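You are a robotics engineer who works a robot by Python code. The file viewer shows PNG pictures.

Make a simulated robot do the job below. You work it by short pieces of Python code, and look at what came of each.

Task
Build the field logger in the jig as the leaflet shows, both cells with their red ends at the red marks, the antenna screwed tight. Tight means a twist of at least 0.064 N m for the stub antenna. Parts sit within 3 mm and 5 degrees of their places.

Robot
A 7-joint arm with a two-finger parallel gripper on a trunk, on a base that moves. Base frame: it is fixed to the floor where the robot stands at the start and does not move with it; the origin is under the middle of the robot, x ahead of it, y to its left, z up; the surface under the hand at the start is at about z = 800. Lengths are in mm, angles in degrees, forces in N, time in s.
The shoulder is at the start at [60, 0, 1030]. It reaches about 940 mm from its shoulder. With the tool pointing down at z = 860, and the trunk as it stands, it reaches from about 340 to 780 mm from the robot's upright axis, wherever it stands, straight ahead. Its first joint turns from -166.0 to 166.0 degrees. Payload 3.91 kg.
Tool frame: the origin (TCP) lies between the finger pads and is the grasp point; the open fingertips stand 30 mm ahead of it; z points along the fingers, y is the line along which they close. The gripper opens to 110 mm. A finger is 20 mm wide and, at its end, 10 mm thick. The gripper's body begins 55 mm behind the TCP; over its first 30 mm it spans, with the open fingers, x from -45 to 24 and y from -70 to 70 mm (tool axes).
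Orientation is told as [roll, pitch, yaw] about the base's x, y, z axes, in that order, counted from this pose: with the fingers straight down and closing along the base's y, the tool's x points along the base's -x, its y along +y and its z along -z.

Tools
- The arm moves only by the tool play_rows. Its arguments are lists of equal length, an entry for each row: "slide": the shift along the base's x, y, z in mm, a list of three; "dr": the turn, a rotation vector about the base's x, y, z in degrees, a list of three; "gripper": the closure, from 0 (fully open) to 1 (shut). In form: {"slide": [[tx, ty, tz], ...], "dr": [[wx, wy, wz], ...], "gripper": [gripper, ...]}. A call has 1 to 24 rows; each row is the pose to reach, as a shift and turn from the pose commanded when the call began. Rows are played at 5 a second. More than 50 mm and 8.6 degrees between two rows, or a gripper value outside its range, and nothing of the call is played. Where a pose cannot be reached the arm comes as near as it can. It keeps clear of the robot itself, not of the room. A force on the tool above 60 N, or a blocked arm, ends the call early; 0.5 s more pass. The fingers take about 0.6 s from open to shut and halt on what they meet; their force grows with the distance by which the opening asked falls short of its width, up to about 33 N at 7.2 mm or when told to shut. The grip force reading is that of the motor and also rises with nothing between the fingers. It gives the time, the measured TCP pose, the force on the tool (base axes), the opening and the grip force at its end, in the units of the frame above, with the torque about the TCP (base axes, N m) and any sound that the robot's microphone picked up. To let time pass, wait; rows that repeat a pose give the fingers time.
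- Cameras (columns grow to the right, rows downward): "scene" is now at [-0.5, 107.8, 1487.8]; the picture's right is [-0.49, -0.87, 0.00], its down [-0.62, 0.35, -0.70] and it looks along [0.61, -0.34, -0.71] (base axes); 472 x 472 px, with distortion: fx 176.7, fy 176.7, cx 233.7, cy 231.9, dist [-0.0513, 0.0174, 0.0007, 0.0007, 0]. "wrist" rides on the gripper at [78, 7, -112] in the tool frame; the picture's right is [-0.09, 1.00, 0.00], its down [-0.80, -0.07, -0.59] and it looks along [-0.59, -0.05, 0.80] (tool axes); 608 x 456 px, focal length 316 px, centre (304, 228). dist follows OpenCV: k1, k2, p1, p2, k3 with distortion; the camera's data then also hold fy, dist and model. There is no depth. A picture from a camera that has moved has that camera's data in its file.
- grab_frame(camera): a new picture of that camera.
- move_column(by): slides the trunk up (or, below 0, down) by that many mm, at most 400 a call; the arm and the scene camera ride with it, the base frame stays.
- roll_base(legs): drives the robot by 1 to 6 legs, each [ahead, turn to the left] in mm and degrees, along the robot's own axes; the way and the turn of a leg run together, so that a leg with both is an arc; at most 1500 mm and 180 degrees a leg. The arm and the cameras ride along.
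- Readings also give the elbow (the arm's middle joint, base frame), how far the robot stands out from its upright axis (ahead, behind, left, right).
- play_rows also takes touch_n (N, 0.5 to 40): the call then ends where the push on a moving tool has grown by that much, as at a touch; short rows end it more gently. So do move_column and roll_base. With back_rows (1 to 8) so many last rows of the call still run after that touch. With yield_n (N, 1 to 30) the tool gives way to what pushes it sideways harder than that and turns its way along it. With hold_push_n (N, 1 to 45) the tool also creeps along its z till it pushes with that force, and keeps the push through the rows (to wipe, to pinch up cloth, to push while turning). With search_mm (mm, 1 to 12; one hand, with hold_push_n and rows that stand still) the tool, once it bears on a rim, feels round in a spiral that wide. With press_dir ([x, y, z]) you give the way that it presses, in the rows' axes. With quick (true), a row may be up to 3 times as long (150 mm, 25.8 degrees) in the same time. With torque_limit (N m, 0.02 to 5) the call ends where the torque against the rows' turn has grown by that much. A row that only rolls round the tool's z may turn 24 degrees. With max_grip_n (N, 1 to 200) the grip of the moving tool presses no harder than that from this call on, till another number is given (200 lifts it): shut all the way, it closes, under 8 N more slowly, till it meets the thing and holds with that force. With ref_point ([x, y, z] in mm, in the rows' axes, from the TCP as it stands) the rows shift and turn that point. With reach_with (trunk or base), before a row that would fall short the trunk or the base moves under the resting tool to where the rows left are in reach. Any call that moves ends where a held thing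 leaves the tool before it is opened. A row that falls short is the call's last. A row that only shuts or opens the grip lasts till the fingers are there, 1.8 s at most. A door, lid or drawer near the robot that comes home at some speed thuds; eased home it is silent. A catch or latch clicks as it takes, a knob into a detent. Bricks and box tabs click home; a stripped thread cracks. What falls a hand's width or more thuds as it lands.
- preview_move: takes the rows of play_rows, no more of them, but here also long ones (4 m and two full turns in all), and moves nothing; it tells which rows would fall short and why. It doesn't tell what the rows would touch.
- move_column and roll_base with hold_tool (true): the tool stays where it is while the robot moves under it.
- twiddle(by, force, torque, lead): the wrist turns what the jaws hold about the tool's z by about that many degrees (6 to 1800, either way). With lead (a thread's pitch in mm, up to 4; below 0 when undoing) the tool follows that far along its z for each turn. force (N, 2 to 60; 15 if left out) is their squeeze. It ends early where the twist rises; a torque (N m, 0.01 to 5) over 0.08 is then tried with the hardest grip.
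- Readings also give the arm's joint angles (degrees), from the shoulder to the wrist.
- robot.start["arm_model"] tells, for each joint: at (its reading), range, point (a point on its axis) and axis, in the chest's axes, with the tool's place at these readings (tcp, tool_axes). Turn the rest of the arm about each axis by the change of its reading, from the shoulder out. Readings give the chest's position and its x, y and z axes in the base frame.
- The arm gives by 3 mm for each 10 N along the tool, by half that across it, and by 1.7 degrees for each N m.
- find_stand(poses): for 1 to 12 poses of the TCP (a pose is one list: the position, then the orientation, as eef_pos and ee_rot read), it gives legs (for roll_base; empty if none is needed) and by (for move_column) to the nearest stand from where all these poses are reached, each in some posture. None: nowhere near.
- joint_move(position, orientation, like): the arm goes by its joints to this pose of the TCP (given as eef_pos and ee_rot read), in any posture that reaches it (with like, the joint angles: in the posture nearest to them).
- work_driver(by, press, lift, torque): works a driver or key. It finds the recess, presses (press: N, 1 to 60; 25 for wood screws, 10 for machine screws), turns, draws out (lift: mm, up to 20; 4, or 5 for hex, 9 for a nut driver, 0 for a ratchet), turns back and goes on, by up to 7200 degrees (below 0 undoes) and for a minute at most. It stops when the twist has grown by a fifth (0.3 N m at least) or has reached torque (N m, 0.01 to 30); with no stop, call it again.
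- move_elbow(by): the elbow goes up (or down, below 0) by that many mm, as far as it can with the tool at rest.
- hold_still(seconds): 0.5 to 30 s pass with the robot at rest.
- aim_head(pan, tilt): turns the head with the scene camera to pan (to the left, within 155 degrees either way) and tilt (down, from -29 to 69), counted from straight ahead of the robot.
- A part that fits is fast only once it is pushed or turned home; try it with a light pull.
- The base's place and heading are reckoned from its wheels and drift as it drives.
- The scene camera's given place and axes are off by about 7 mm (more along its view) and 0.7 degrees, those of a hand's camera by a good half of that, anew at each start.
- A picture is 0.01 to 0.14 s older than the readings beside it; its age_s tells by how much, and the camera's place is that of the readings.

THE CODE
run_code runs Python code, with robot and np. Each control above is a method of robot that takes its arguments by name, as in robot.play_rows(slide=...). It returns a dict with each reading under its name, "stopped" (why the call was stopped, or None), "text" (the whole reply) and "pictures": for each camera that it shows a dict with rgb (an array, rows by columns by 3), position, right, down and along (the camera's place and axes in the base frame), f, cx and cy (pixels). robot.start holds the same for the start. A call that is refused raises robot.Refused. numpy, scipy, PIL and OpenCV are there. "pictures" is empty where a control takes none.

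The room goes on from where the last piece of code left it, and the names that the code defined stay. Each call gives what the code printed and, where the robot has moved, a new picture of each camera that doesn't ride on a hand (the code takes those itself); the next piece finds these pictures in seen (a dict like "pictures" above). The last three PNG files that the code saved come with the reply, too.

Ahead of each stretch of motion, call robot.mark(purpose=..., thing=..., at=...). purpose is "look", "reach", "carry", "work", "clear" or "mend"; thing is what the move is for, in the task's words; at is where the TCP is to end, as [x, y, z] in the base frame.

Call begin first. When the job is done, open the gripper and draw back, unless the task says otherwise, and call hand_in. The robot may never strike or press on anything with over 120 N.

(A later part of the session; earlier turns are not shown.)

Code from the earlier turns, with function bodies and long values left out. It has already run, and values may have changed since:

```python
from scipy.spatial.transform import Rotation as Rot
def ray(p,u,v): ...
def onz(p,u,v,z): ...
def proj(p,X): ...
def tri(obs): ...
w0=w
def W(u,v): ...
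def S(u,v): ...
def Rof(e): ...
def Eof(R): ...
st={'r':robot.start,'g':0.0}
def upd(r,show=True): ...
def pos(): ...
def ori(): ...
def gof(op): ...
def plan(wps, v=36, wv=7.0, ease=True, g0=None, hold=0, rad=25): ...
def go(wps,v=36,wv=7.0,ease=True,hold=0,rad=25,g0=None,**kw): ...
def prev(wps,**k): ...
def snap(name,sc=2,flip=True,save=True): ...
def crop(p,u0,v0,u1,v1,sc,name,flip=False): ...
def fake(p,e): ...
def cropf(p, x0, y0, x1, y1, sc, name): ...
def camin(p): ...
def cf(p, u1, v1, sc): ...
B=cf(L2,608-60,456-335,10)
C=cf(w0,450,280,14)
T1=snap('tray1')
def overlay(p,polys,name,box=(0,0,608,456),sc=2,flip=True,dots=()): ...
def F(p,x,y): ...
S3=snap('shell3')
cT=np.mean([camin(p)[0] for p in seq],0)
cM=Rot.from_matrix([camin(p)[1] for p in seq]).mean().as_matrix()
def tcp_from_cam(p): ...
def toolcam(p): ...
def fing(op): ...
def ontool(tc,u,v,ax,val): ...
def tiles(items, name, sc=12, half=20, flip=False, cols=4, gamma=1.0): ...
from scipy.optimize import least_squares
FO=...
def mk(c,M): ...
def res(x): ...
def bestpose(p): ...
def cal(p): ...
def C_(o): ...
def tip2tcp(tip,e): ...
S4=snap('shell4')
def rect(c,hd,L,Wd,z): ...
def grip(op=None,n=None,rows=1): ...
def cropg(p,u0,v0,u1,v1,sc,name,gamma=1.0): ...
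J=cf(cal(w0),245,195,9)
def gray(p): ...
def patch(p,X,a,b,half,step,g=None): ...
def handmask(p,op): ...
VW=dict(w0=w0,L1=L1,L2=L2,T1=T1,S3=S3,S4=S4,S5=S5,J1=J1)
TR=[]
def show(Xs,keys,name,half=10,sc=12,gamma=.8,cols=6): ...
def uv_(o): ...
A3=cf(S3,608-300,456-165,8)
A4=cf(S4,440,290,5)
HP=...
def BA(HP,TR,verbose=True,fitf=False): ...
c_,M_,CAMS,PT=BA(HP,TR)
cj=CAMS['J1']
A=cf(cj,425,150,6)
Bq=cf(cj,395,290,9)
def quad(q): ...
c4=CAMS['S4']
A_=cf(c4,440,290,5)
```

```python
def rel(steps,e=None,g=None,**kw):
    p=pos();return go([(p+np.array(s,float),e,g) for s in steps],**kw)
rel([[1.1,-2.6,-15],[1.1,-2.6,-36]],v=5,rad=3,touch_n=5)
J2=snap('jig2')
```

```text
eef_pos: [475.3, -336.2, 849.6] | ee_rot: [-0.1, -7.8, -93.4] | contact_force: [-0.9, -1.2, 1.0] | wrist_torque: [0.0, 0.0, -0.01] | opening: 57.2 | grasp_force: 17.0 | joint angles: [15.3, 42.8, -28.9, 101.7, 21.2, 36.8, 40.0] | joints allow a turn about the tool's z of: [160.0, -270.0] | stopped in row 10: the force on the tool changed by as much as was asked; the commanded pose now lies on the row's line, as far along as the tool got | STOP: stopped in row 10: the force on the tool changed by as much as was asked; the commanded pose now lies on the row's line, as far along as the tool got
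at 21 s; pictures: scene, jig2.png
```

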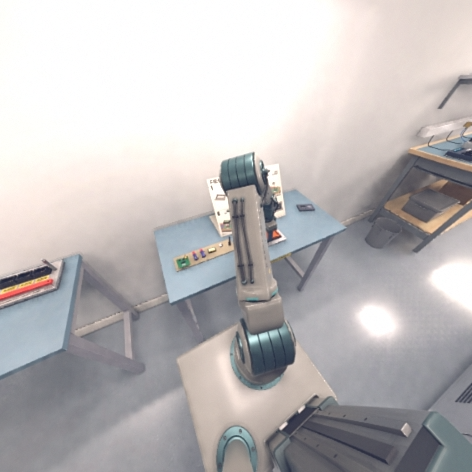

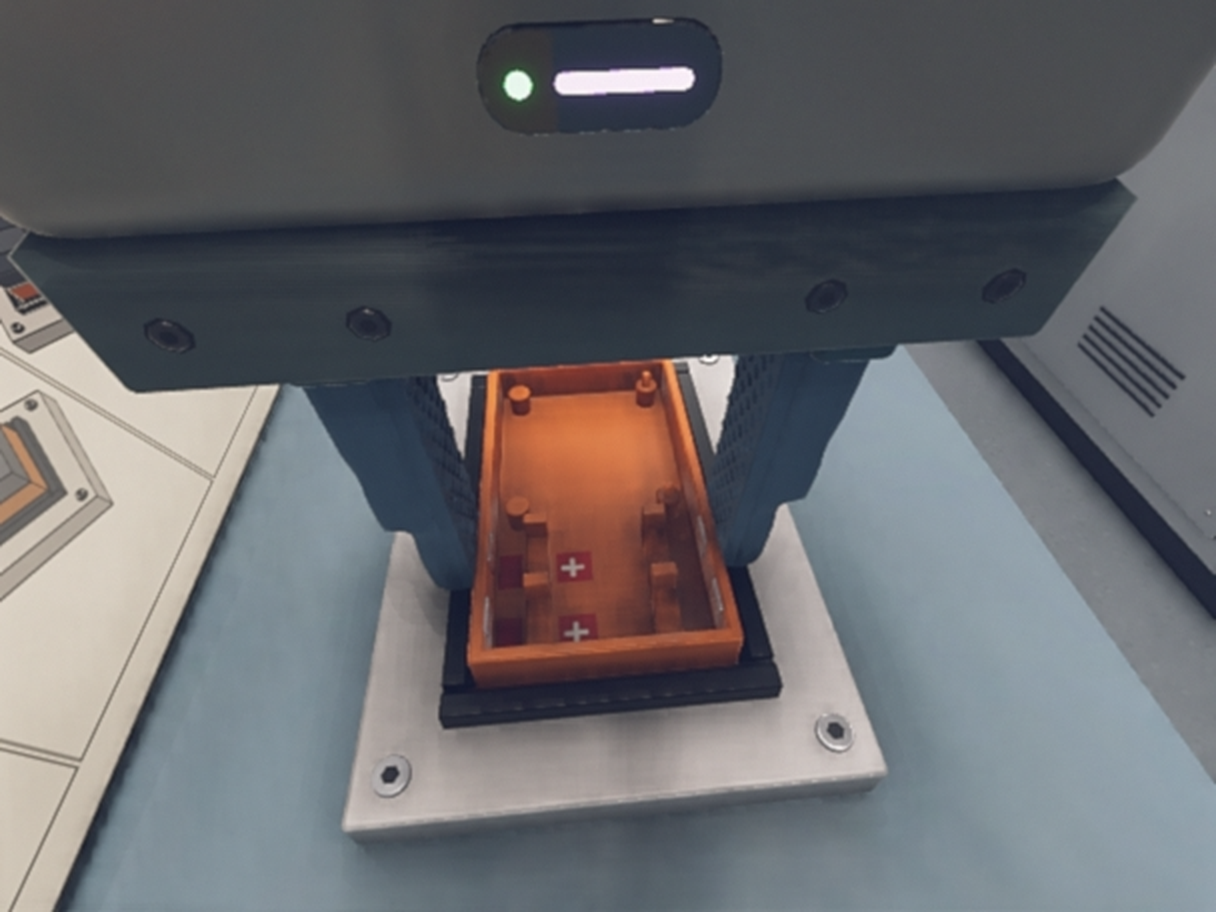

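```python
robot.mark(purpose='work',thing='seat the shell in the jig',at=(pos()-[0,0,1]).tolist())
rel([[0,0,-4]],v=1.5,ease=False,touch_n=10)
J3=snap('jig3',save=False)
cropg(J3,200,60,420,290,6,'a',.7)
```

```text
eef_pos: [475.3, -336.2, 849.6] | ee_rot: [0.0, -8.0, -93.4] | contact_force: [-2.1, -0.8, 8.0] | wrist_torque: [-0.13, 0.01, 0.06] | opening: 57.2 | grasp_force: 17.0 | joint angles: [15.4, 42.9, -28.8, 101.7, 21.2, 36.6, 39.9] | joints allow a turn about the tool's z of: [160.0, -270.0] | STOP: None
at 21 s; pictures: scene, a.png
```

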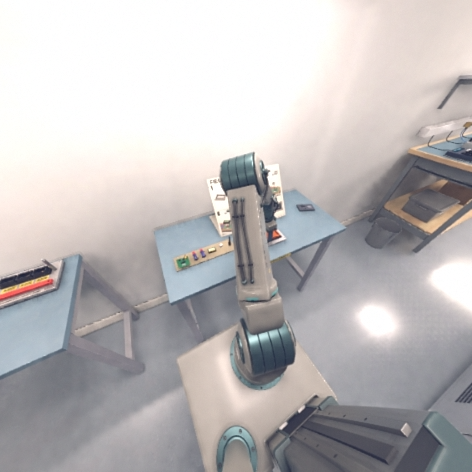

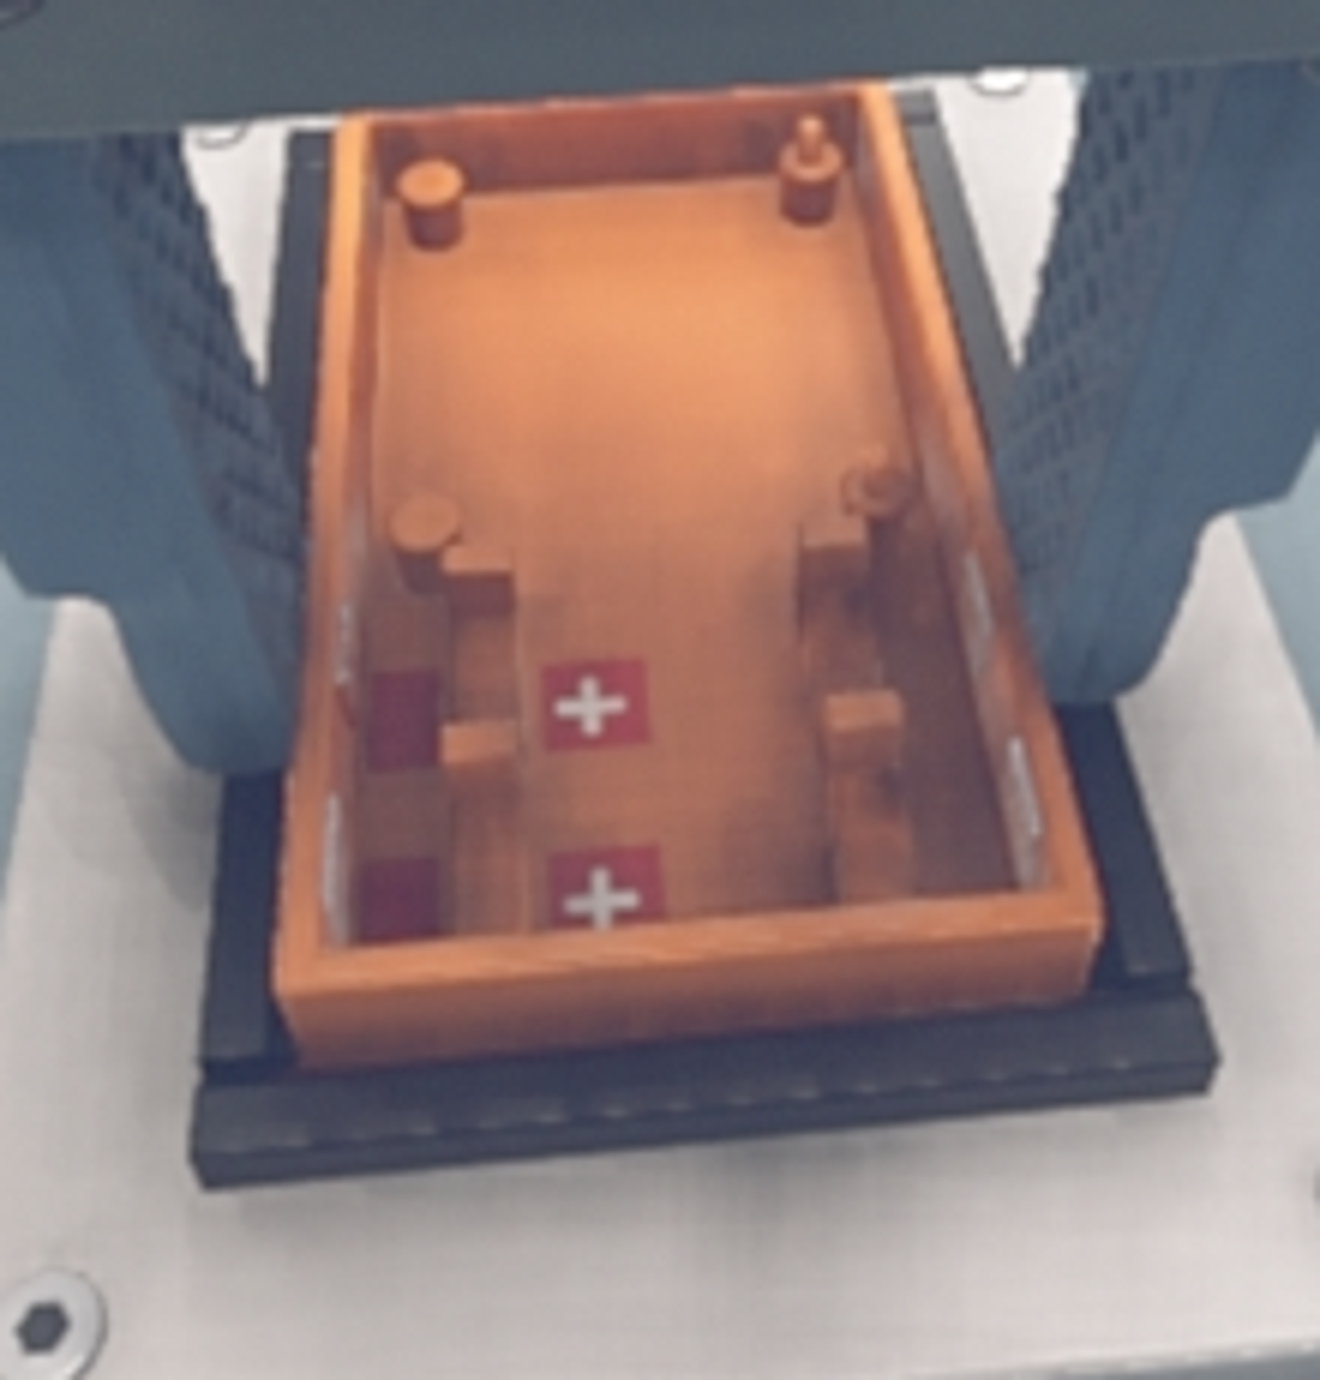

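```python
cropg(T1,435,0,555,100,10,'a',.8)
cropg(w0,445,135,510,195,18,'b',.8)
```

```text
at 21 s; pictures: a.png, b.png
```

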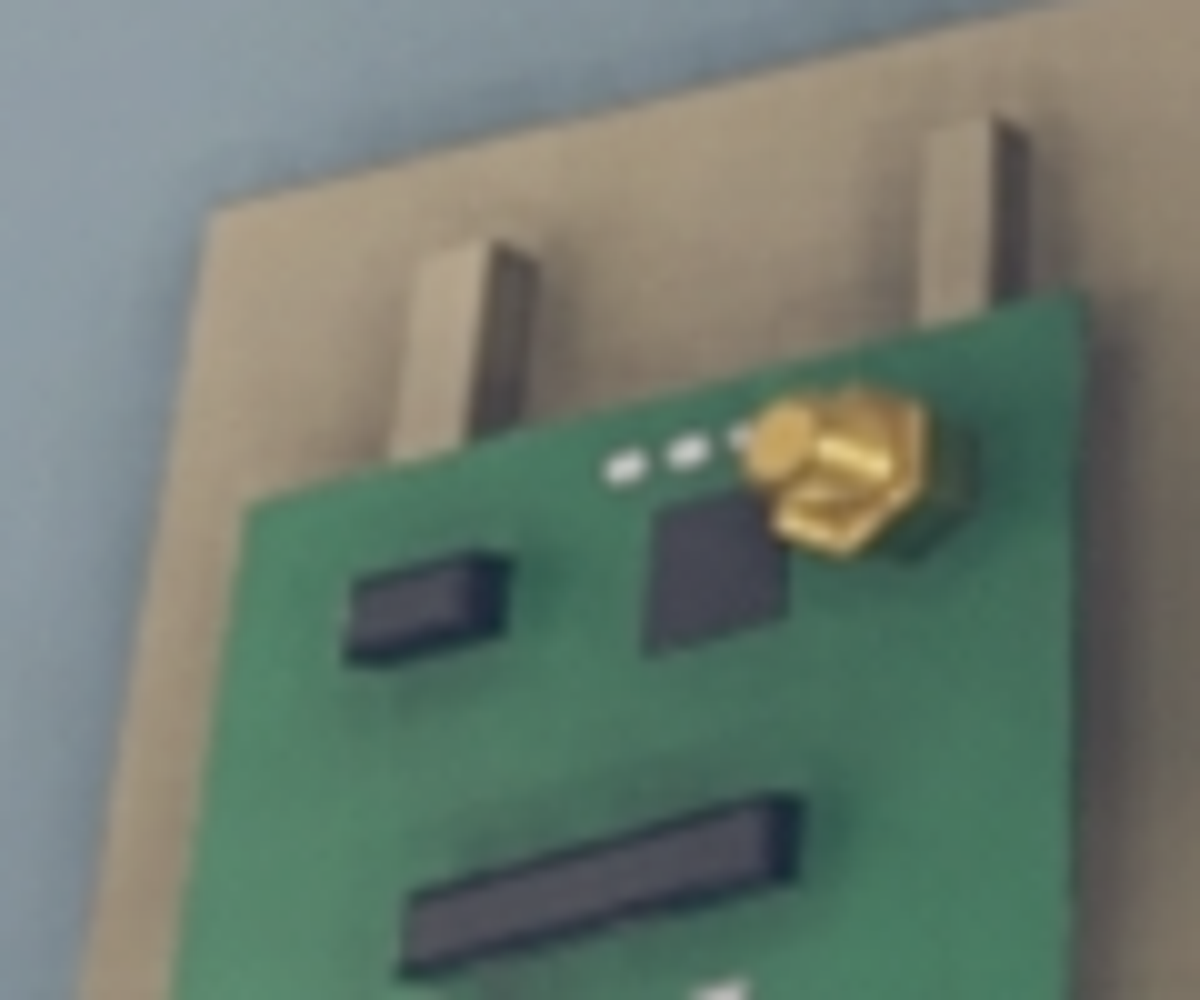

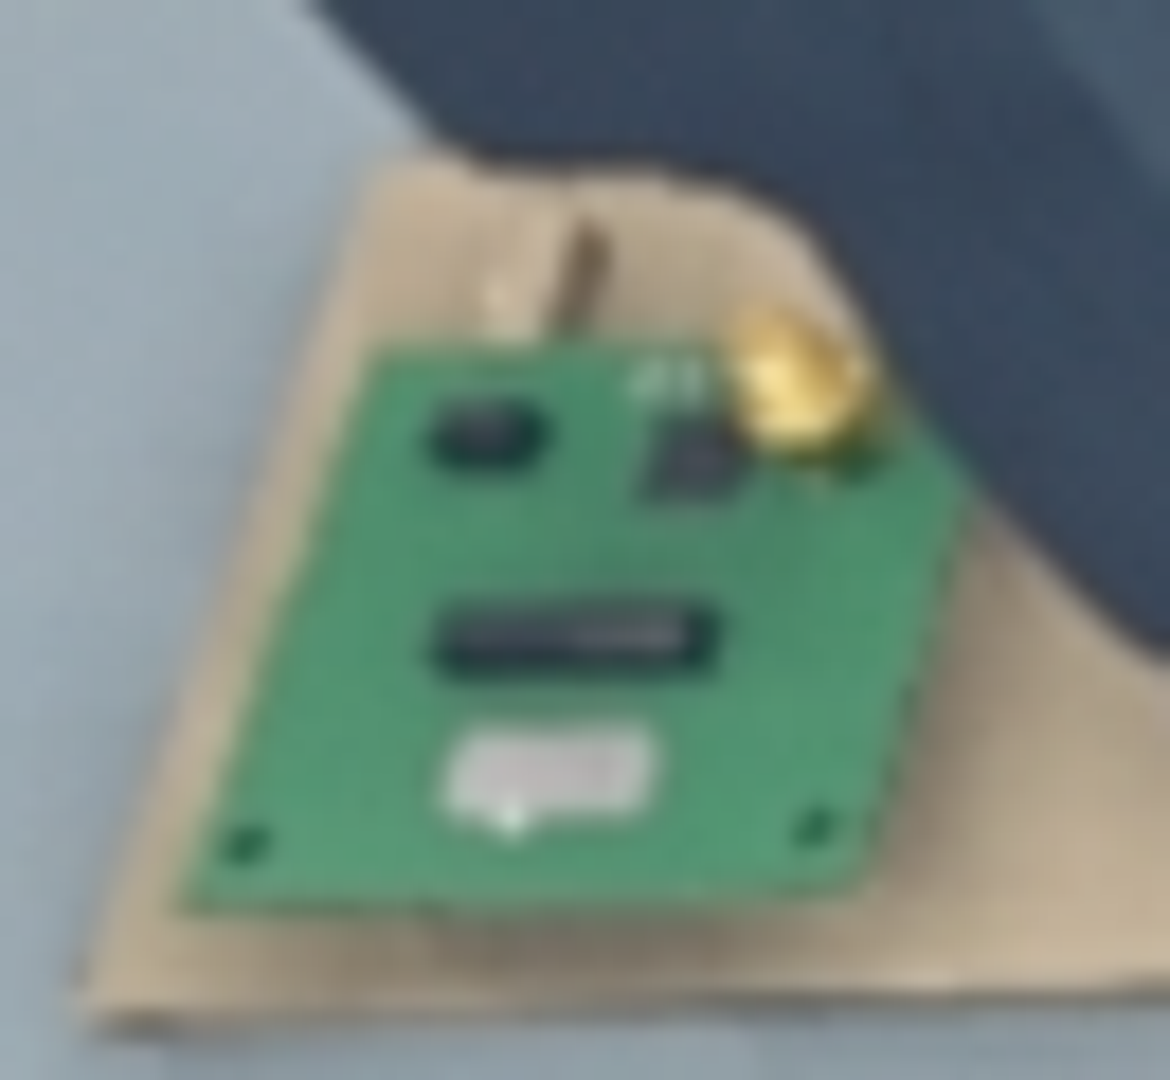

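```python
a=cf(CAMS['T1'],555,100,10);b=cf(CAMS['w0'],510,195,18)
for n,o in dict(FL=[a(243,510),b(372,345)],hdr=[a(588,878),b(565,625)],sock=[a(407,600),b(480,420)],chip=[a(720,572),b(700,460)],sma=[a(782,440),b(765,335)],tray=[a(212,210),b(378,165)],dot=[a(626,468),b(650,380)]).items(): print(n,tri(o))
z=810
for n,o in dict(FL=a(243,510),FR=a(1087,285),NL=b(175,910),NR=b(862,885),hL=b(243,846),hR=b(815,828),L=a(172,990),R=a(1068,990)).items(): print(n,onz(*o,z))
for n,o in dict(h1=a(410,895),h2=a(765,795),h3=a(760,865),h4=a(400,965)).items(): print(n,onz(*o,z+5))
print(onz(*a(805,800),z),onz(*a(795,880),z))
c3=cal(J3);A=cf(c3,420,290,6)
print(c3['tcp'])
for n,(xy,z) in dict(rimFL=((275,995),823.5),rimNL=((1105,925),823.5),rimNR=((885,82),823.5),rimFR=((335,115),823.5),postFR=((430,184),817),postFL=((425,522),817),postNR=((811,163),817),postNL=((877,490),817),p1=((601,900),811.5),p2=((590,706),811.5)).items(): print(n,onz(*A(*xy),z))
```

```text
FL (array([557.88, 112.45, 815.08]), [array([-0.7,  0.2]), array([0.3, 0. ])])
hdr (array([528.62,  88.41, 817.31]), [array([-0.3,  0.2]), array([ 0.1, -0. ])])
sock (array([548.18,  99.95, 817.87]), [array([-0.8,  0.3]), array([ 0.3, -0. ])])
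chip (array([544.6 ,  82.21, 814.23]), [array([-0.3,  0.1]), array([ 0.1, -0. ])])
sma (array([547.28,  71.43, 829.85]), [array([-0.8,  0.5]), array([ 0.4, -0.1])])
tray (array([584.15, 124.53, 801.56]), [array([-0.5,  0.1]), array([0.2, 0. ])])
dot (array([553.43,  88.97, 812.92]), [array([-0.4,  0.2]), array([ 0.2, -0. ])])
FL [559.46 115.73 810.  ]
FR [556.57  59.54 810.  ]
NL [509.59 117.97 810.  ]
NR [506.65  62.63 810.  ]
hL [514.72 113.92 810.  ]
hR [512.02  67.48 810.  ]
L [531.7  117.12 810.  ]
R [514.48  62.48 810.  ]
h1 [531.49 100.44 815.  ]
h2 [530.3   78.99 815.  ]
h3 [526.46  79.24 815.  ]
h4 [527.78 100.75 815.  ]
[530.2   78.59 810.  ] [525.83  79.18 810.  ]
[ 476.56 -337.63  849.32]
rimFL [ 507.1  -312.32  823.5 ]
rimNL [ 449.54 -308.48  823.5 ]
rimNR [ 443.32 -406.23  823.5 ]
rimFR [ 501.23 -410.18  823.5 ]
postFR [ 492.3  -405.22  817.  ]
postFL [ 495.22 -358.6   817.  ]
postNR [ 451.93 -402.03  817.  ]
postNL [ 454.97 -355.85  817.  ]
p1 [ 484.   -322.62  811.5 ]
p2 [ 482.82 -340.73  811.5 ]
at 21 s; pictures: none, as the robot has not moved
```

```python
st['off']=np.zeros(3)
_pos=pos
def cmdpos(): return np.array(st['r']['eef_pos'],float)+st['off']
def go(wps,v=36,wv=7.0,ease=True,hold=0,rad=25,g0=None,**kw):
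    global pos
    pos=cmdpos
    try: rows=plan(wps,v,wv,ease,g0,hold,rad)
    finally: pos=_pos
    assert len(rows['slide'])<=24,len(rows['slide'])
    r=robot.play_rows(**rows,**kw); st['g']=rows['gripper'][-1]; st['off']=np.zeros(3)
    return upd(r)
def release(op,up=0):
    # ease off the push while the fingers open
    r=robot.play_rows(slide=[[0,0,up*.6],[0,0,up],[0,0,up]],dr=[[0,0,0]]*3,gripper=[gof(op)]*3);st['g']=gof(op);return upd(r)
robot.mark(purpose='clear',thing='orange bottom shell',at=[475,-333,890])
release(70,3.5)
eB=[0,0,-3]
robot.mark(purpose='reach',thing='green circuit board (by its header)',at=[528.8,88.5,844])
p0=pos()
go([(p0+[0,2,40],None,gof(70)),([490,-240,930],[0,-5,-65],gof(62)),([520,10,925],[0,0,-12],gof(45)),([528.8,88.5,880],eB,gof(40))],rad=30)
B1=snap('board1')
```

```text
eef_pos: [476.6, -337.1, 849.0] | ee_rot: [0.0, -8.0, -93.4] | contact_force: [-0.1, 0.2, -1.3] | wrist_torque: [-0.06, 0.0, 0.0] | opening: 70.0 | grasp_force: 0.2 | joint angles: [15.3, 42.8, -28.8, 101.6, 21.2, 36.7, 40.0] | joints allow a turn about the tool's z of: [160.0, -270.0] | STOP: None
eef_pos: [527.3, 88.0, 882.3] | ee_rot: [0.0, 0.1, -2.7] | contact_force: [-0.8, -0.5, -0.7] | wrist_torque: [-0.04, 0.01, 0.03] | opening: 40.0 | grasp_force: 0.1 | joint angles: [-13.4, 31.0, -3.6, 110.3, 3.0, 38.9, 10.8] | joints allow a turn about the tool's z of: [210.0, -240.0] | STOP: None
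at 26 s; pictures: scene, board1.png
```

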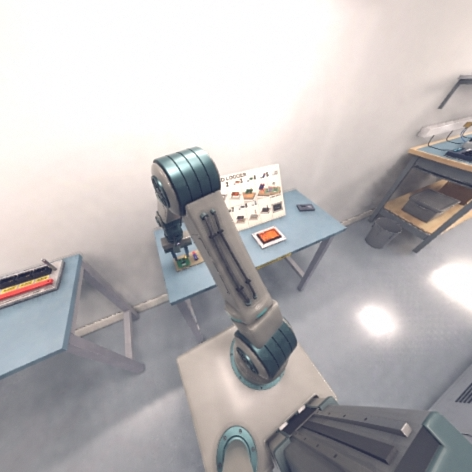

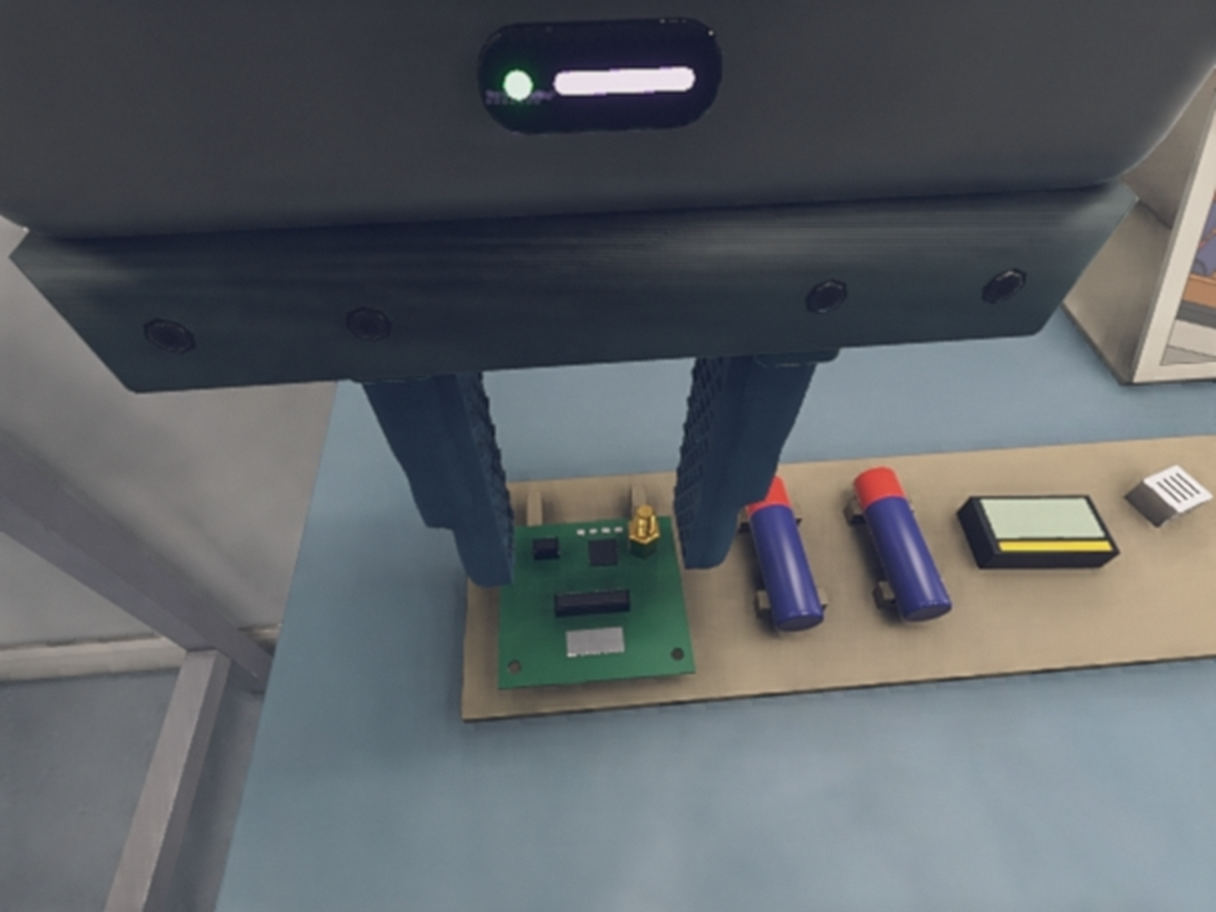

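```python
cropg(B1,250,105,370,220,11,'a',.7)
cropg(B1,0,130,245,235,6,'b',.8)
cropg(T1,120,5,430,165,5,'c',.8)
```

```text
at 26 s; pictures: a.png, b.png, c.png
```

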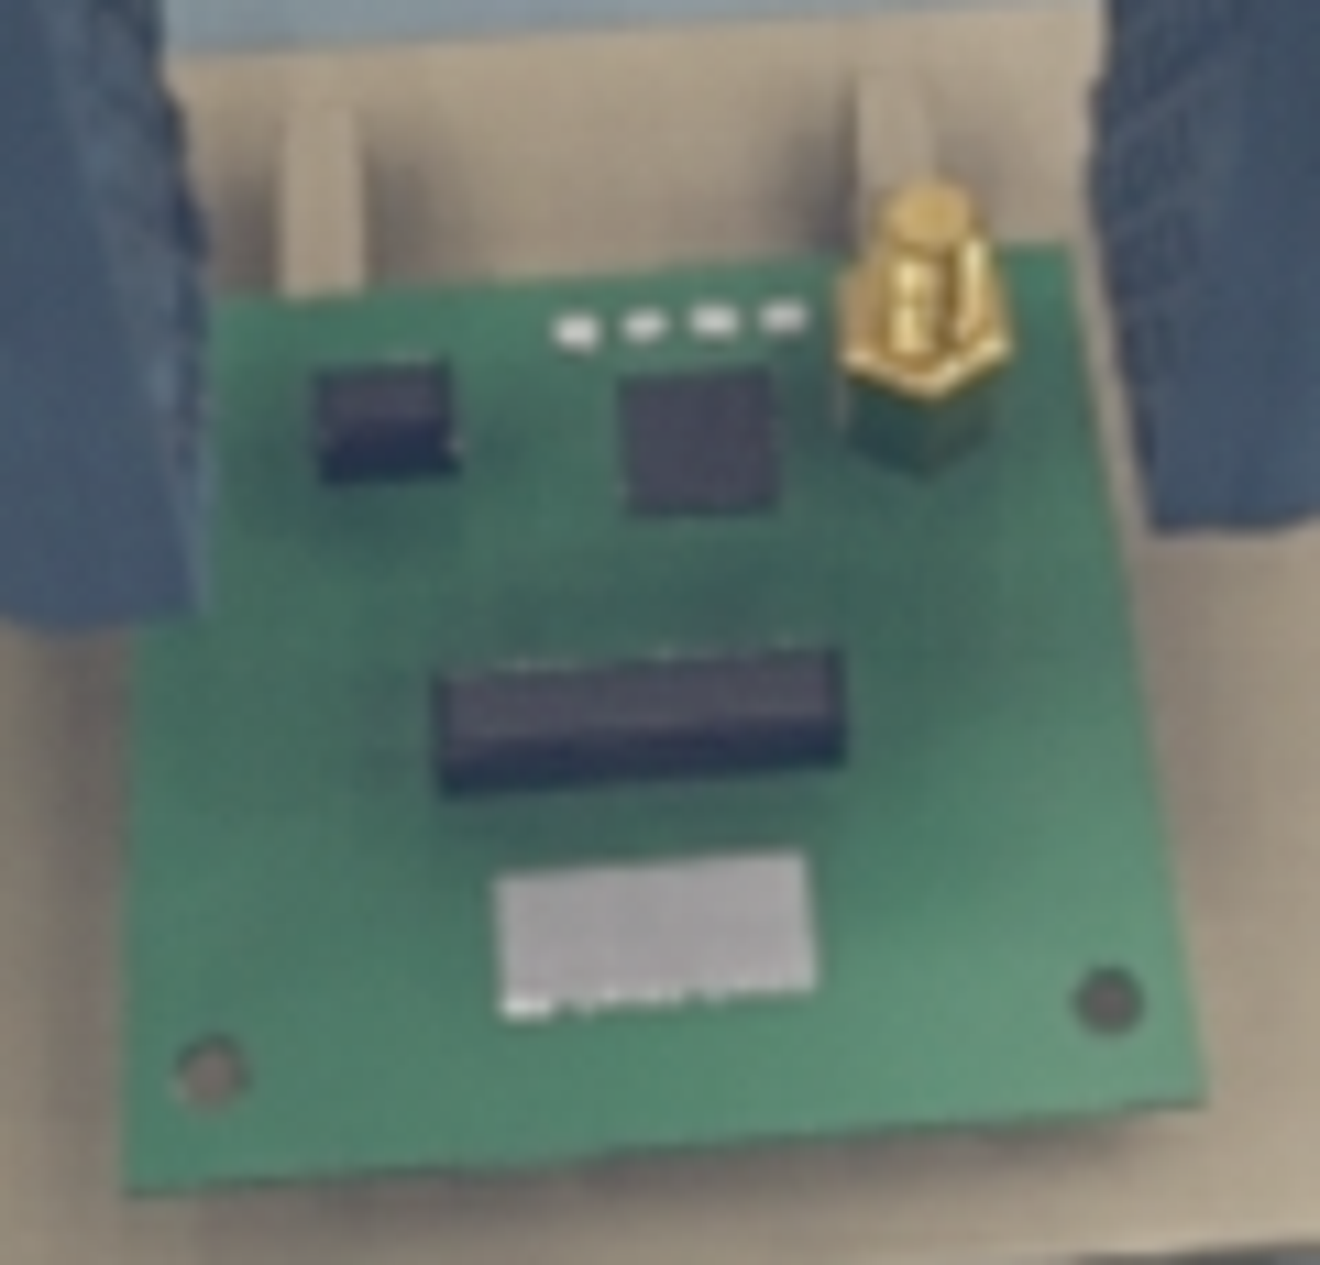

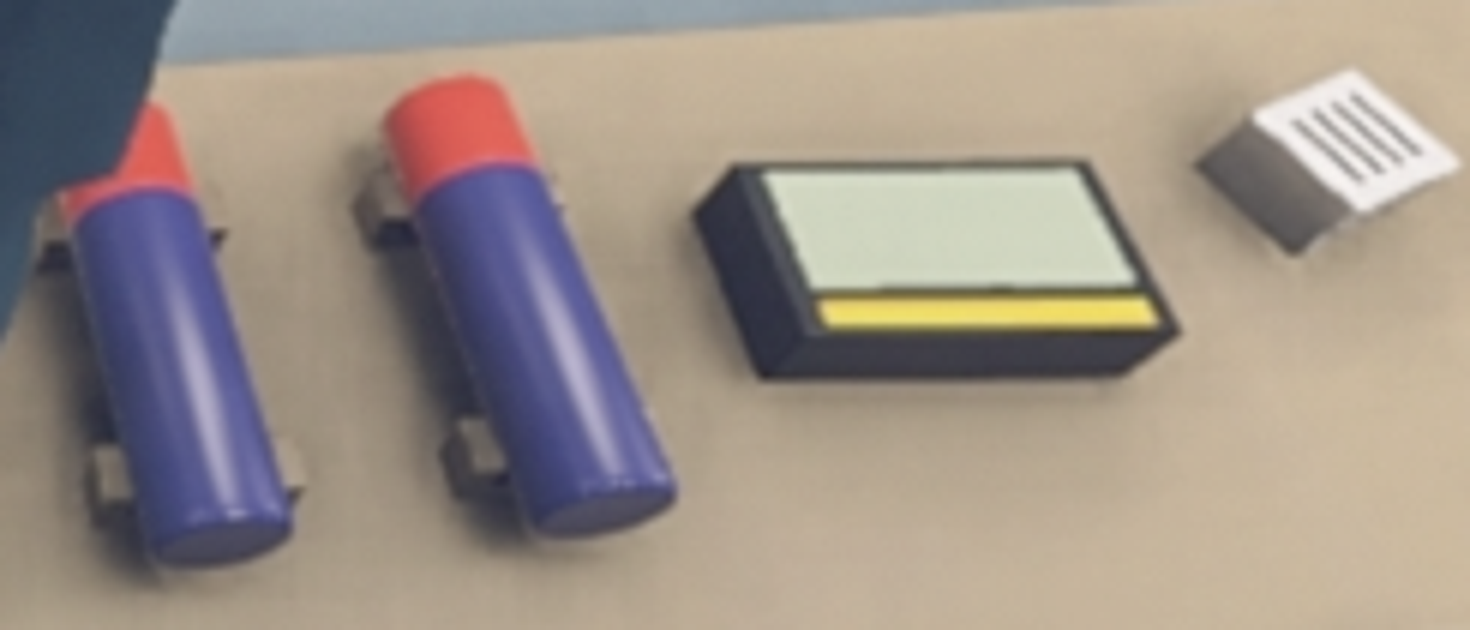

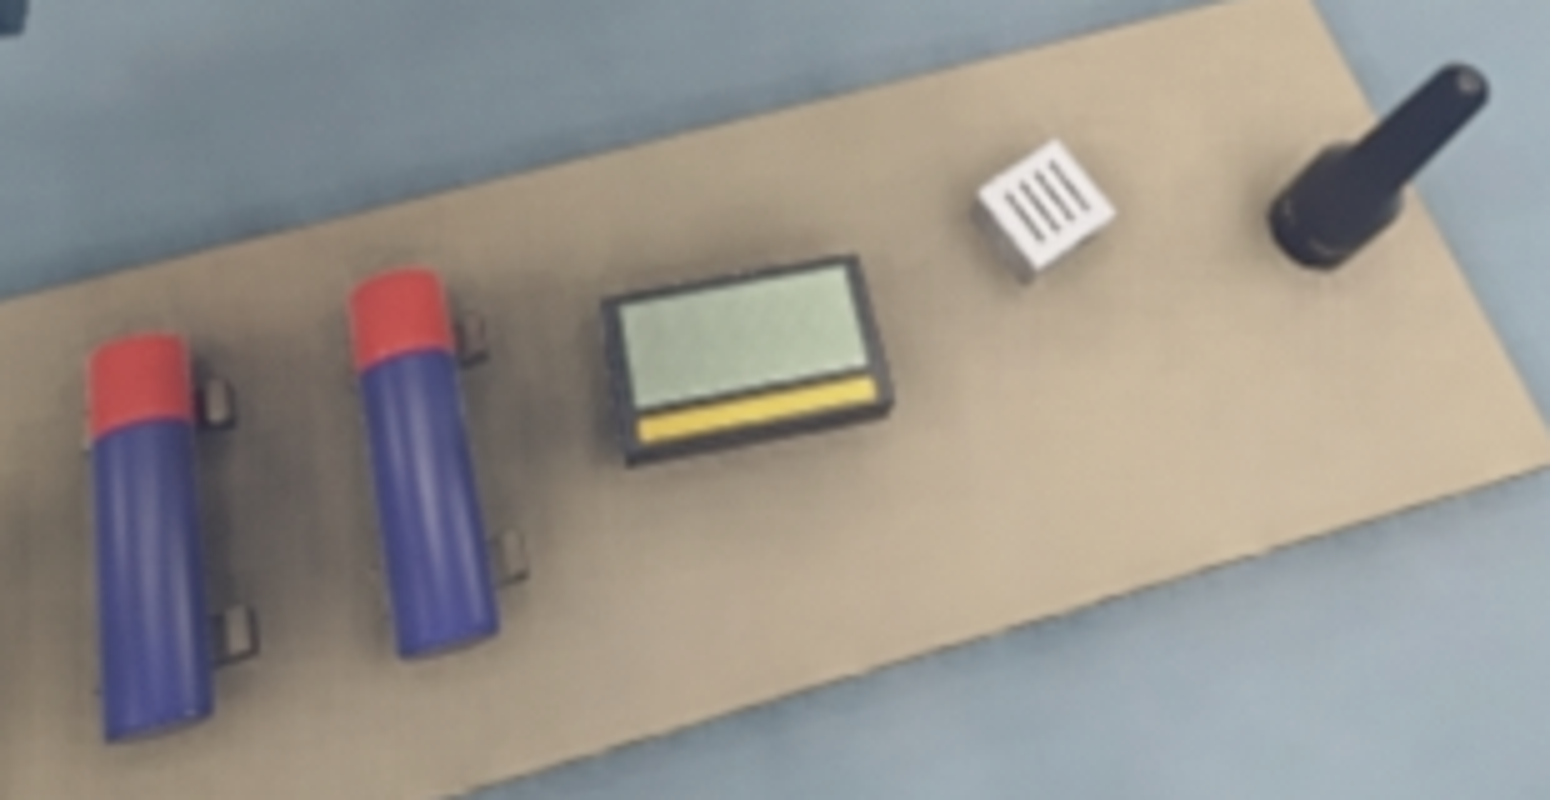

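```python
VW['B1']=B1
a=cf(T1,555,100,10);b=cf(w0,510,195,18);ba=cf(B1,370,220,11);bb=cf(B1,245,235,6);tc_=cf(T1,430,165,5)
def add(n,**k): HP[n]={kk:uv_(v) for kk,v in k.items()}
add('bFR',T1=a(1087,285),B1=ba(1073,238))
add('dot1',T1=a(626,468),B1=ba(577,331));add('dot2',T1=a(688,452),B1=ba(645,325))
add('hdr',T1=a(588,878),B1=ba(637,692));add('sock',T1=a(407,600),B1=ba(383,395));add('sma',T1=a(782,440),B1=ba(930,212),w0=b(765,335))
add('hL',w0=b(243,846),B1=ba(212,1074));add('hR',w0=b(815,828),B1=ba(1108,1001));add('bNL',w0=b(175,910),B1=ba(120,1193));add('bNR',w0=b(862,885),B1=ba(1210,1100))
add('dFL',T1=tc_(620,306),B1=bb(762,172));add('dFR',T1=tc_(845,265),B1=bb(1074,168));add('dyL',T1=tc_(641,443),B1=bb(830,328));add('dyR',T1=tc_(877,398),B1=bb(1163,326))
add('seL',T1=tc_(976,192),B1=bb(1252,114));add('seF',T1=tc_(1056,138),B1=bb(1352,65));add('seR',T1=tc_(1118,212),B1=bb(1467,164));add('seN',T1=tc_(1037,271),B1=bb(1358,213))
HP['leafBL']['B1']=uv_(F(B1,1134,381.5));HP['trayNL']=dict(w0=uv_(b(85,1012)),B1=uv_(F(B1,462,719)))
c_,M_,CAMS,PT=BA(HP,TR[::2])
```

```text
mount [  75.9     4.27 -107.85] [ 0.06 -0.09  0.25  9.29 -0.  ] sd [0.33 0.31 0.21 0.09 0.12 0.06 0.06 0.01] cost 23.404881926354967 352 finger 0.6588605519054057
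B1 [ 0.19 -0.39  0.01 -0.02 -0.01 -0.06] rms 0.11
J1 [ 0.11  1.19 -0.17  0.03 -0.    0.  ] rms 0.07
L1 [-0.21  0.13  0.05  0.01  0.03  0.05] rms 0.05
L2 [-0.15 -0.1  -0.22  0.02  0.03 -0.03] rms 0.1
S3 [ 0.42 -0.2   0.18 -0.04 -0.02  0.07] rms 0.22
S4 [ 0.11 -0.06 -0.09  0.01  0.    0.01] rms 0.15
S5 [-0.41  0.52 -0.4   0.03 -0.01 -0.06] rms 0.2
T1 [-0.01 -0.52  0.13 -0.09 -0.    0.03] rms 0.13
w0 [-0.06 -0.18  0.56 -0.05 -0.04  0.06] rms 0.16
trayFR [ 565.69 -174.71  803.13]
leafBL [ 596.26 -139.6   803.46]
trayNR [ 486.54 -169.94  802.05]
sFL [ 525.27 -297.07  810.05]
sNL [ 433.16 -291.16  811.33]
sFR [ 516.27 -426.    813.59]
sNR [ 425.45 -422.36  811.43]
cNL [ 424.56 -282.43  808.03]
cNR [ 416.41 -430.67  809.3 ]
cFL [ 533.61 -287.83  810.49]
p1 [682.22  31.63 801.49]
p2 [693.74  17.71 801.29]
q1 [684.78 -46.63 798.23]
q2 [696.05 -60.99 798.31]
qFL [696.14 -23.83 808.27]
qpost [716.81 -65.14 805.02]
bFR [556.15  59.2  811.5 ]
dot1 [553.27  89.35 812.93]
dot2 [553.08  85.36 812.9 ]
hdr [528.6   88.81 817.19]
sock [548.14 100.72 817.47]
sma [546.27  70.7  832.88]
hL [512.9  112.59 813.25]
hR [510.46  66.75 812.57]
bNL [508.23 117.64 811.49]
bNR [505.18  62.43 811.4 ]
dFL [546.67 -42.58 813.81]
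dFR [542.23 -76.85 813.92]
dyL [527.56 -39.91 814.25]
dyR [522.92 -74.16 814.46]
seL [ 546.09 -100.45  814.37]
seF [ 550.5  -116.17  814.29]
seR [ 536.8  -120.15  813.98]
seN [ 532.71 -104.29  813.67]
trayNL [504.8  129.51 800.09]
at 26 s; pictures: none, as the robot has not moved
```

```python
cT2,cM2=c_,M_
cb=CAMS['B1'];ba=cf(cb,370,220,11)
zb=812.6
bf={n:onz(*ba(*xy),zb+h) for n,(xy,h) in dict(hL=((212,1074),0),hR=((1108,1001),0),NL=((120,1188),0),NR=((1210,1095),0),FR=((1073,238),0),
  hdrFL=((432,672),4.8),hdrFR=((843,643),4.8),hdrNLb=((438,802),0),hdrNRb=((848,766),0),hdrNL=((440,738),4.8),hdrNR=((843,710),4.8),
  sFL=((313,370),4.8),sFR=((450,358),4.8),sNLb=((318,487),0),sNRb=((460,476),0),sma=((930,212),20.3),hexN=((927,475),0),chip=((700,443),1),canNL=((502,1020),0),canFR=((805,850),1)).items()}
def frame(o,hd):
    a=np.radians(hd);R=np.array([[np.cos(a),-np.sin(a),0],[np.sin(a),np.cos(a),0],[0,0,1]]);o=np.array(o,float)
    return (lambda X:(np.array(X)-o)@R),(lambda x:o+np.array(x)@R.T)
d=bf['hL']-bf['hR'];hdB=np.degrees(np.arctan2(d[1],d[0]))-90;d=bf['NL']-bf['NR'];print(hdB,np.degrees(np.arctan2(d[1],d[0]))-90)
toB,frB=frame((bf['hL']+bf['hR'])/2,hdB)
for n,X in bf.items(): print(n,X,toB(X))
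print(cb['tcp'],pos(),Eof(cb['R']))
```

```text
-3.3450838058445385 -3.2140146952082205
hL [513.13 112.66 812.6 ] [-0.   22.99  0.  ]
hR [510.44  66.76 812.6 ] [  0.   -22.99   0.  ]
NL [508.08 117.5  812.6 ] [-5.32 27.53  0.  ]
NR [505.    62.62 812.6 ] [ -5.19 -27.44   0.  ]
FR [555.58  59.45 812.6 ] [ 45.48 -27.65   0.  ]
hdrFL [531.2   99.48 817.4 ] [18.81 10.89  4.8 ]
hdrFR [529.8   77.59 817.4 ] [ 18.69 -11.04   4.8 ]
hdrNLb [525.94  99.96 812.6 ] [13.54 11.06  0.  ]
hdrNRb [524.89  77.97 812.6 ] [ 13.77 -10.95   0.  ]
hdrNL [527.45  99.4  817.4 ] [15.07 10.59  4.8 ]
hdrNR [526.04  78.2  817.4 ] [ 14.9  -10.66   4.8 ]
sFL [550.26 104.47 817.4 ] [37.55 16.98  4.8 ]
sFR [549.95  96.77 817.4 ] [37.69  9.27  4.8 ]
sNLb [545.45 104.97 812.6 ] [32.71 17.2   0.  ]
sNRb [545.02  96.96 812.6 ] [32.75  9.18  0.  ]
sma [546.41  70.7  832.9 ] [ 35.67 -16.96  20.3 ]
hexN [541.39  70.75 812.6 ] [ 30.66 -17.2    0.  ]
chip [544.67  83.28 813.6 ] [33.2 -4.5  1. ]
canNL [513.82  97.77 812.6 ] [1.56 8.17 0.  ]
canFR [520.21  81.06 813.6 ] [ 8.91 -8.14  1.  ]
[528.04  87.09 881.83] [527.3  88.  882.3] [-0.04  0.11 -2.81]
at 26 s; pictures: none, as the robot has not moved
```

```python
def drot(deg_vec): return Rot.from_rotvec(np.radians(deg_vec)).as_matrix()
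def corr(c,steps,Rt=None,g=None,**kw):
    # steps: wanted TCP places in the frame of the refined camera pose c
    p=cmdpos();R=None if Rt is None else (Rof(Rt) if np.ndim(Rt)==1 else Rt)@c['R'].T@ori()
    return go([(p+np.array(s,float)-c['tcp'],R,g) for s in steps],**kw)
hc=frB([16.2,0,0]);tg=np.r_[hc[:2],843.3]
corr(cb,[tg+[0,0,20],tg],[0,0,-3.3],gof(31),v=6,rad=3,touch_n=3)
B2=snap('board2',save=False);cropg(B2,220,110,400,280,7,'a',.7)
```

```text
eef_pos: [528.0, 92.6, 845.0] | ee_rot: [0.0, 0.3, -3.3] | contact_force: [-0.7, 0.5, 1.4] | wrist_torque: [0.03, 0.01, -0.02] | opening: 31.1 | grasp_force: 0.1 | joint angles: [-13.6, 35.1, -3.3, 110.8, 3.4, 34.4, 11.3] | joints allow a turn about the tool's z of: [210.0, -240.0] | stopped in row 9: the force on the tool changed by as much as was asked; the commanded pose now lies on the row's line, as far along as the tool got | STOP: stopped in row 9: the force on the tool changed by as much as was asked; the commanded pose now lies on the row's line, as far along as the tool got
at 29 s; pictures: scene, a.png
```

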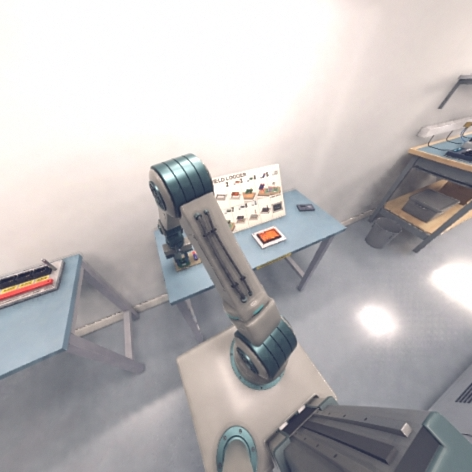

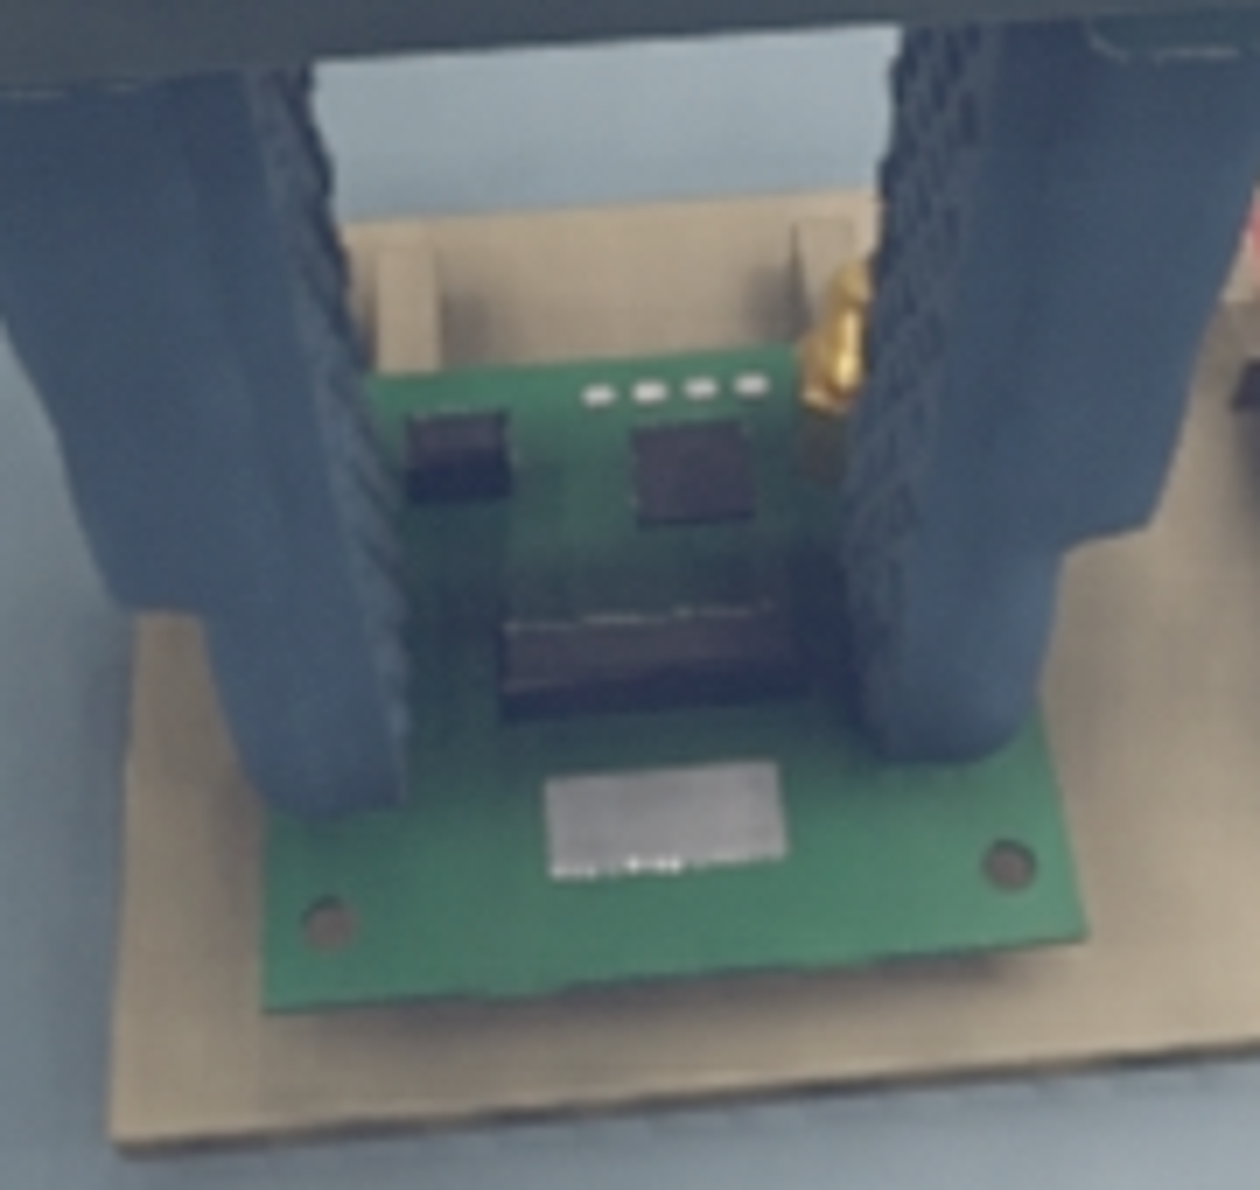

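```python
def tcam(p): q=mk(cT2,cM2);q['rgb']=p['rgb'];return q
def pnp(p,obs,model,x0,fixtilt=False):
    # pose of a model in camera p's frame; x0=(x,y,z,rx,ry,rz)
    X=np.array([model[k] for k in obs],float);uv=np.array([uv_(o) for o in obs.values()])
    def tf(x): return X@Rot.from_euler('xyz',x[3:],degrees=True).as_matrix().T+x[:3]
    f=lambda x:np.r_[(proj(p,tf(x))-uv).ravel(),(x[3:5]-np.array(x0[3:5]))*(100 if fixtilt else .05)]
    s=least_squares(f,np.array(x0,float));return s.x,np.abs(s.fun[:-2]).max()
BM={k:toB(v) for k,v in bf.items()}
for k,xy in dict(d1=(577,331),d2=(645,325),d3=(716,321),d4=(785,317)).items(): BM[k]=toB(onz(*ba(*xy),zb+.4))
c2=cal(B2);q=cf(c2,400,280,7)
obsB=dict(hL=q(329,925),hR=q(1009,865),NL=q(262,1010),NR=q(1088,936),d1=q(599,395),d2=q(650,391),d3=q(701,388),d4=q(752,385),chip=q(693,472))
x,e=pnp(c2,obsB,BM,[511,89,812.6,0,0,-3.3],True);print(x,e,c2['tcp'],Eof(c2['R']),tcp_from_cam(B2)[0])
print(pnp(c2,obsB,BM,[511,89,812.6,0,0,-3.3]))
to2,fr2=frame(x[:3],x[5]);print('tip in board frame',to2(c2['tcp']+30*c2['R'][:,2]))
```

```text
[510.98  90.35 812.72  -0.    -0.    -3.37] 0.31877364729285773 [527.42  90.8  845.67] [-0.03  0.26 -3.33] [526.84  88.99 846.34]
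(array([511.09,  90.35, 812.32,  -0.19,  -0.45,  -3.41]), np.float64(0.2913383868220194))
tip in board frame [16.25  1.4   2.96]
at 29 s; pictures: none, as the robot has not moved
```

```python
rel([[0,-1.3,-2.2]],g=gof(27),v=.8,ease=False,hold=2,touch_n=3)
B3=snap('board3',save=False);cropg(B3,220,110,400,280,7,'a',.7)
```

```text
eef_pos: [528.3, 89.2, 845.8] | ee_rot: [0.0, 0.2, -3.3] | contact_force: [0.0, -0.5, 0.4] | wrist_torque: [0.0, 0.01, 0.02] | opening: 27.9 | grasp_force: 0.1 | joint angles: [-13.4, 35.1, -3.3, 110.8, 3.4, 34.3, 11.2] | joints allow a turn about the tool's z of: [210.0, -240.0] | stopped in row 3: the force on the tool changed by as much as was asked; the commanded pose now lies on the row's line, as far along as the tool got | STOP: stopped in row 3: the force on the tool changed by as much as was asked; the commanded pose now lies on the row's line, as far along as the tool got
at 30 s; pictures: scene, a.png
```

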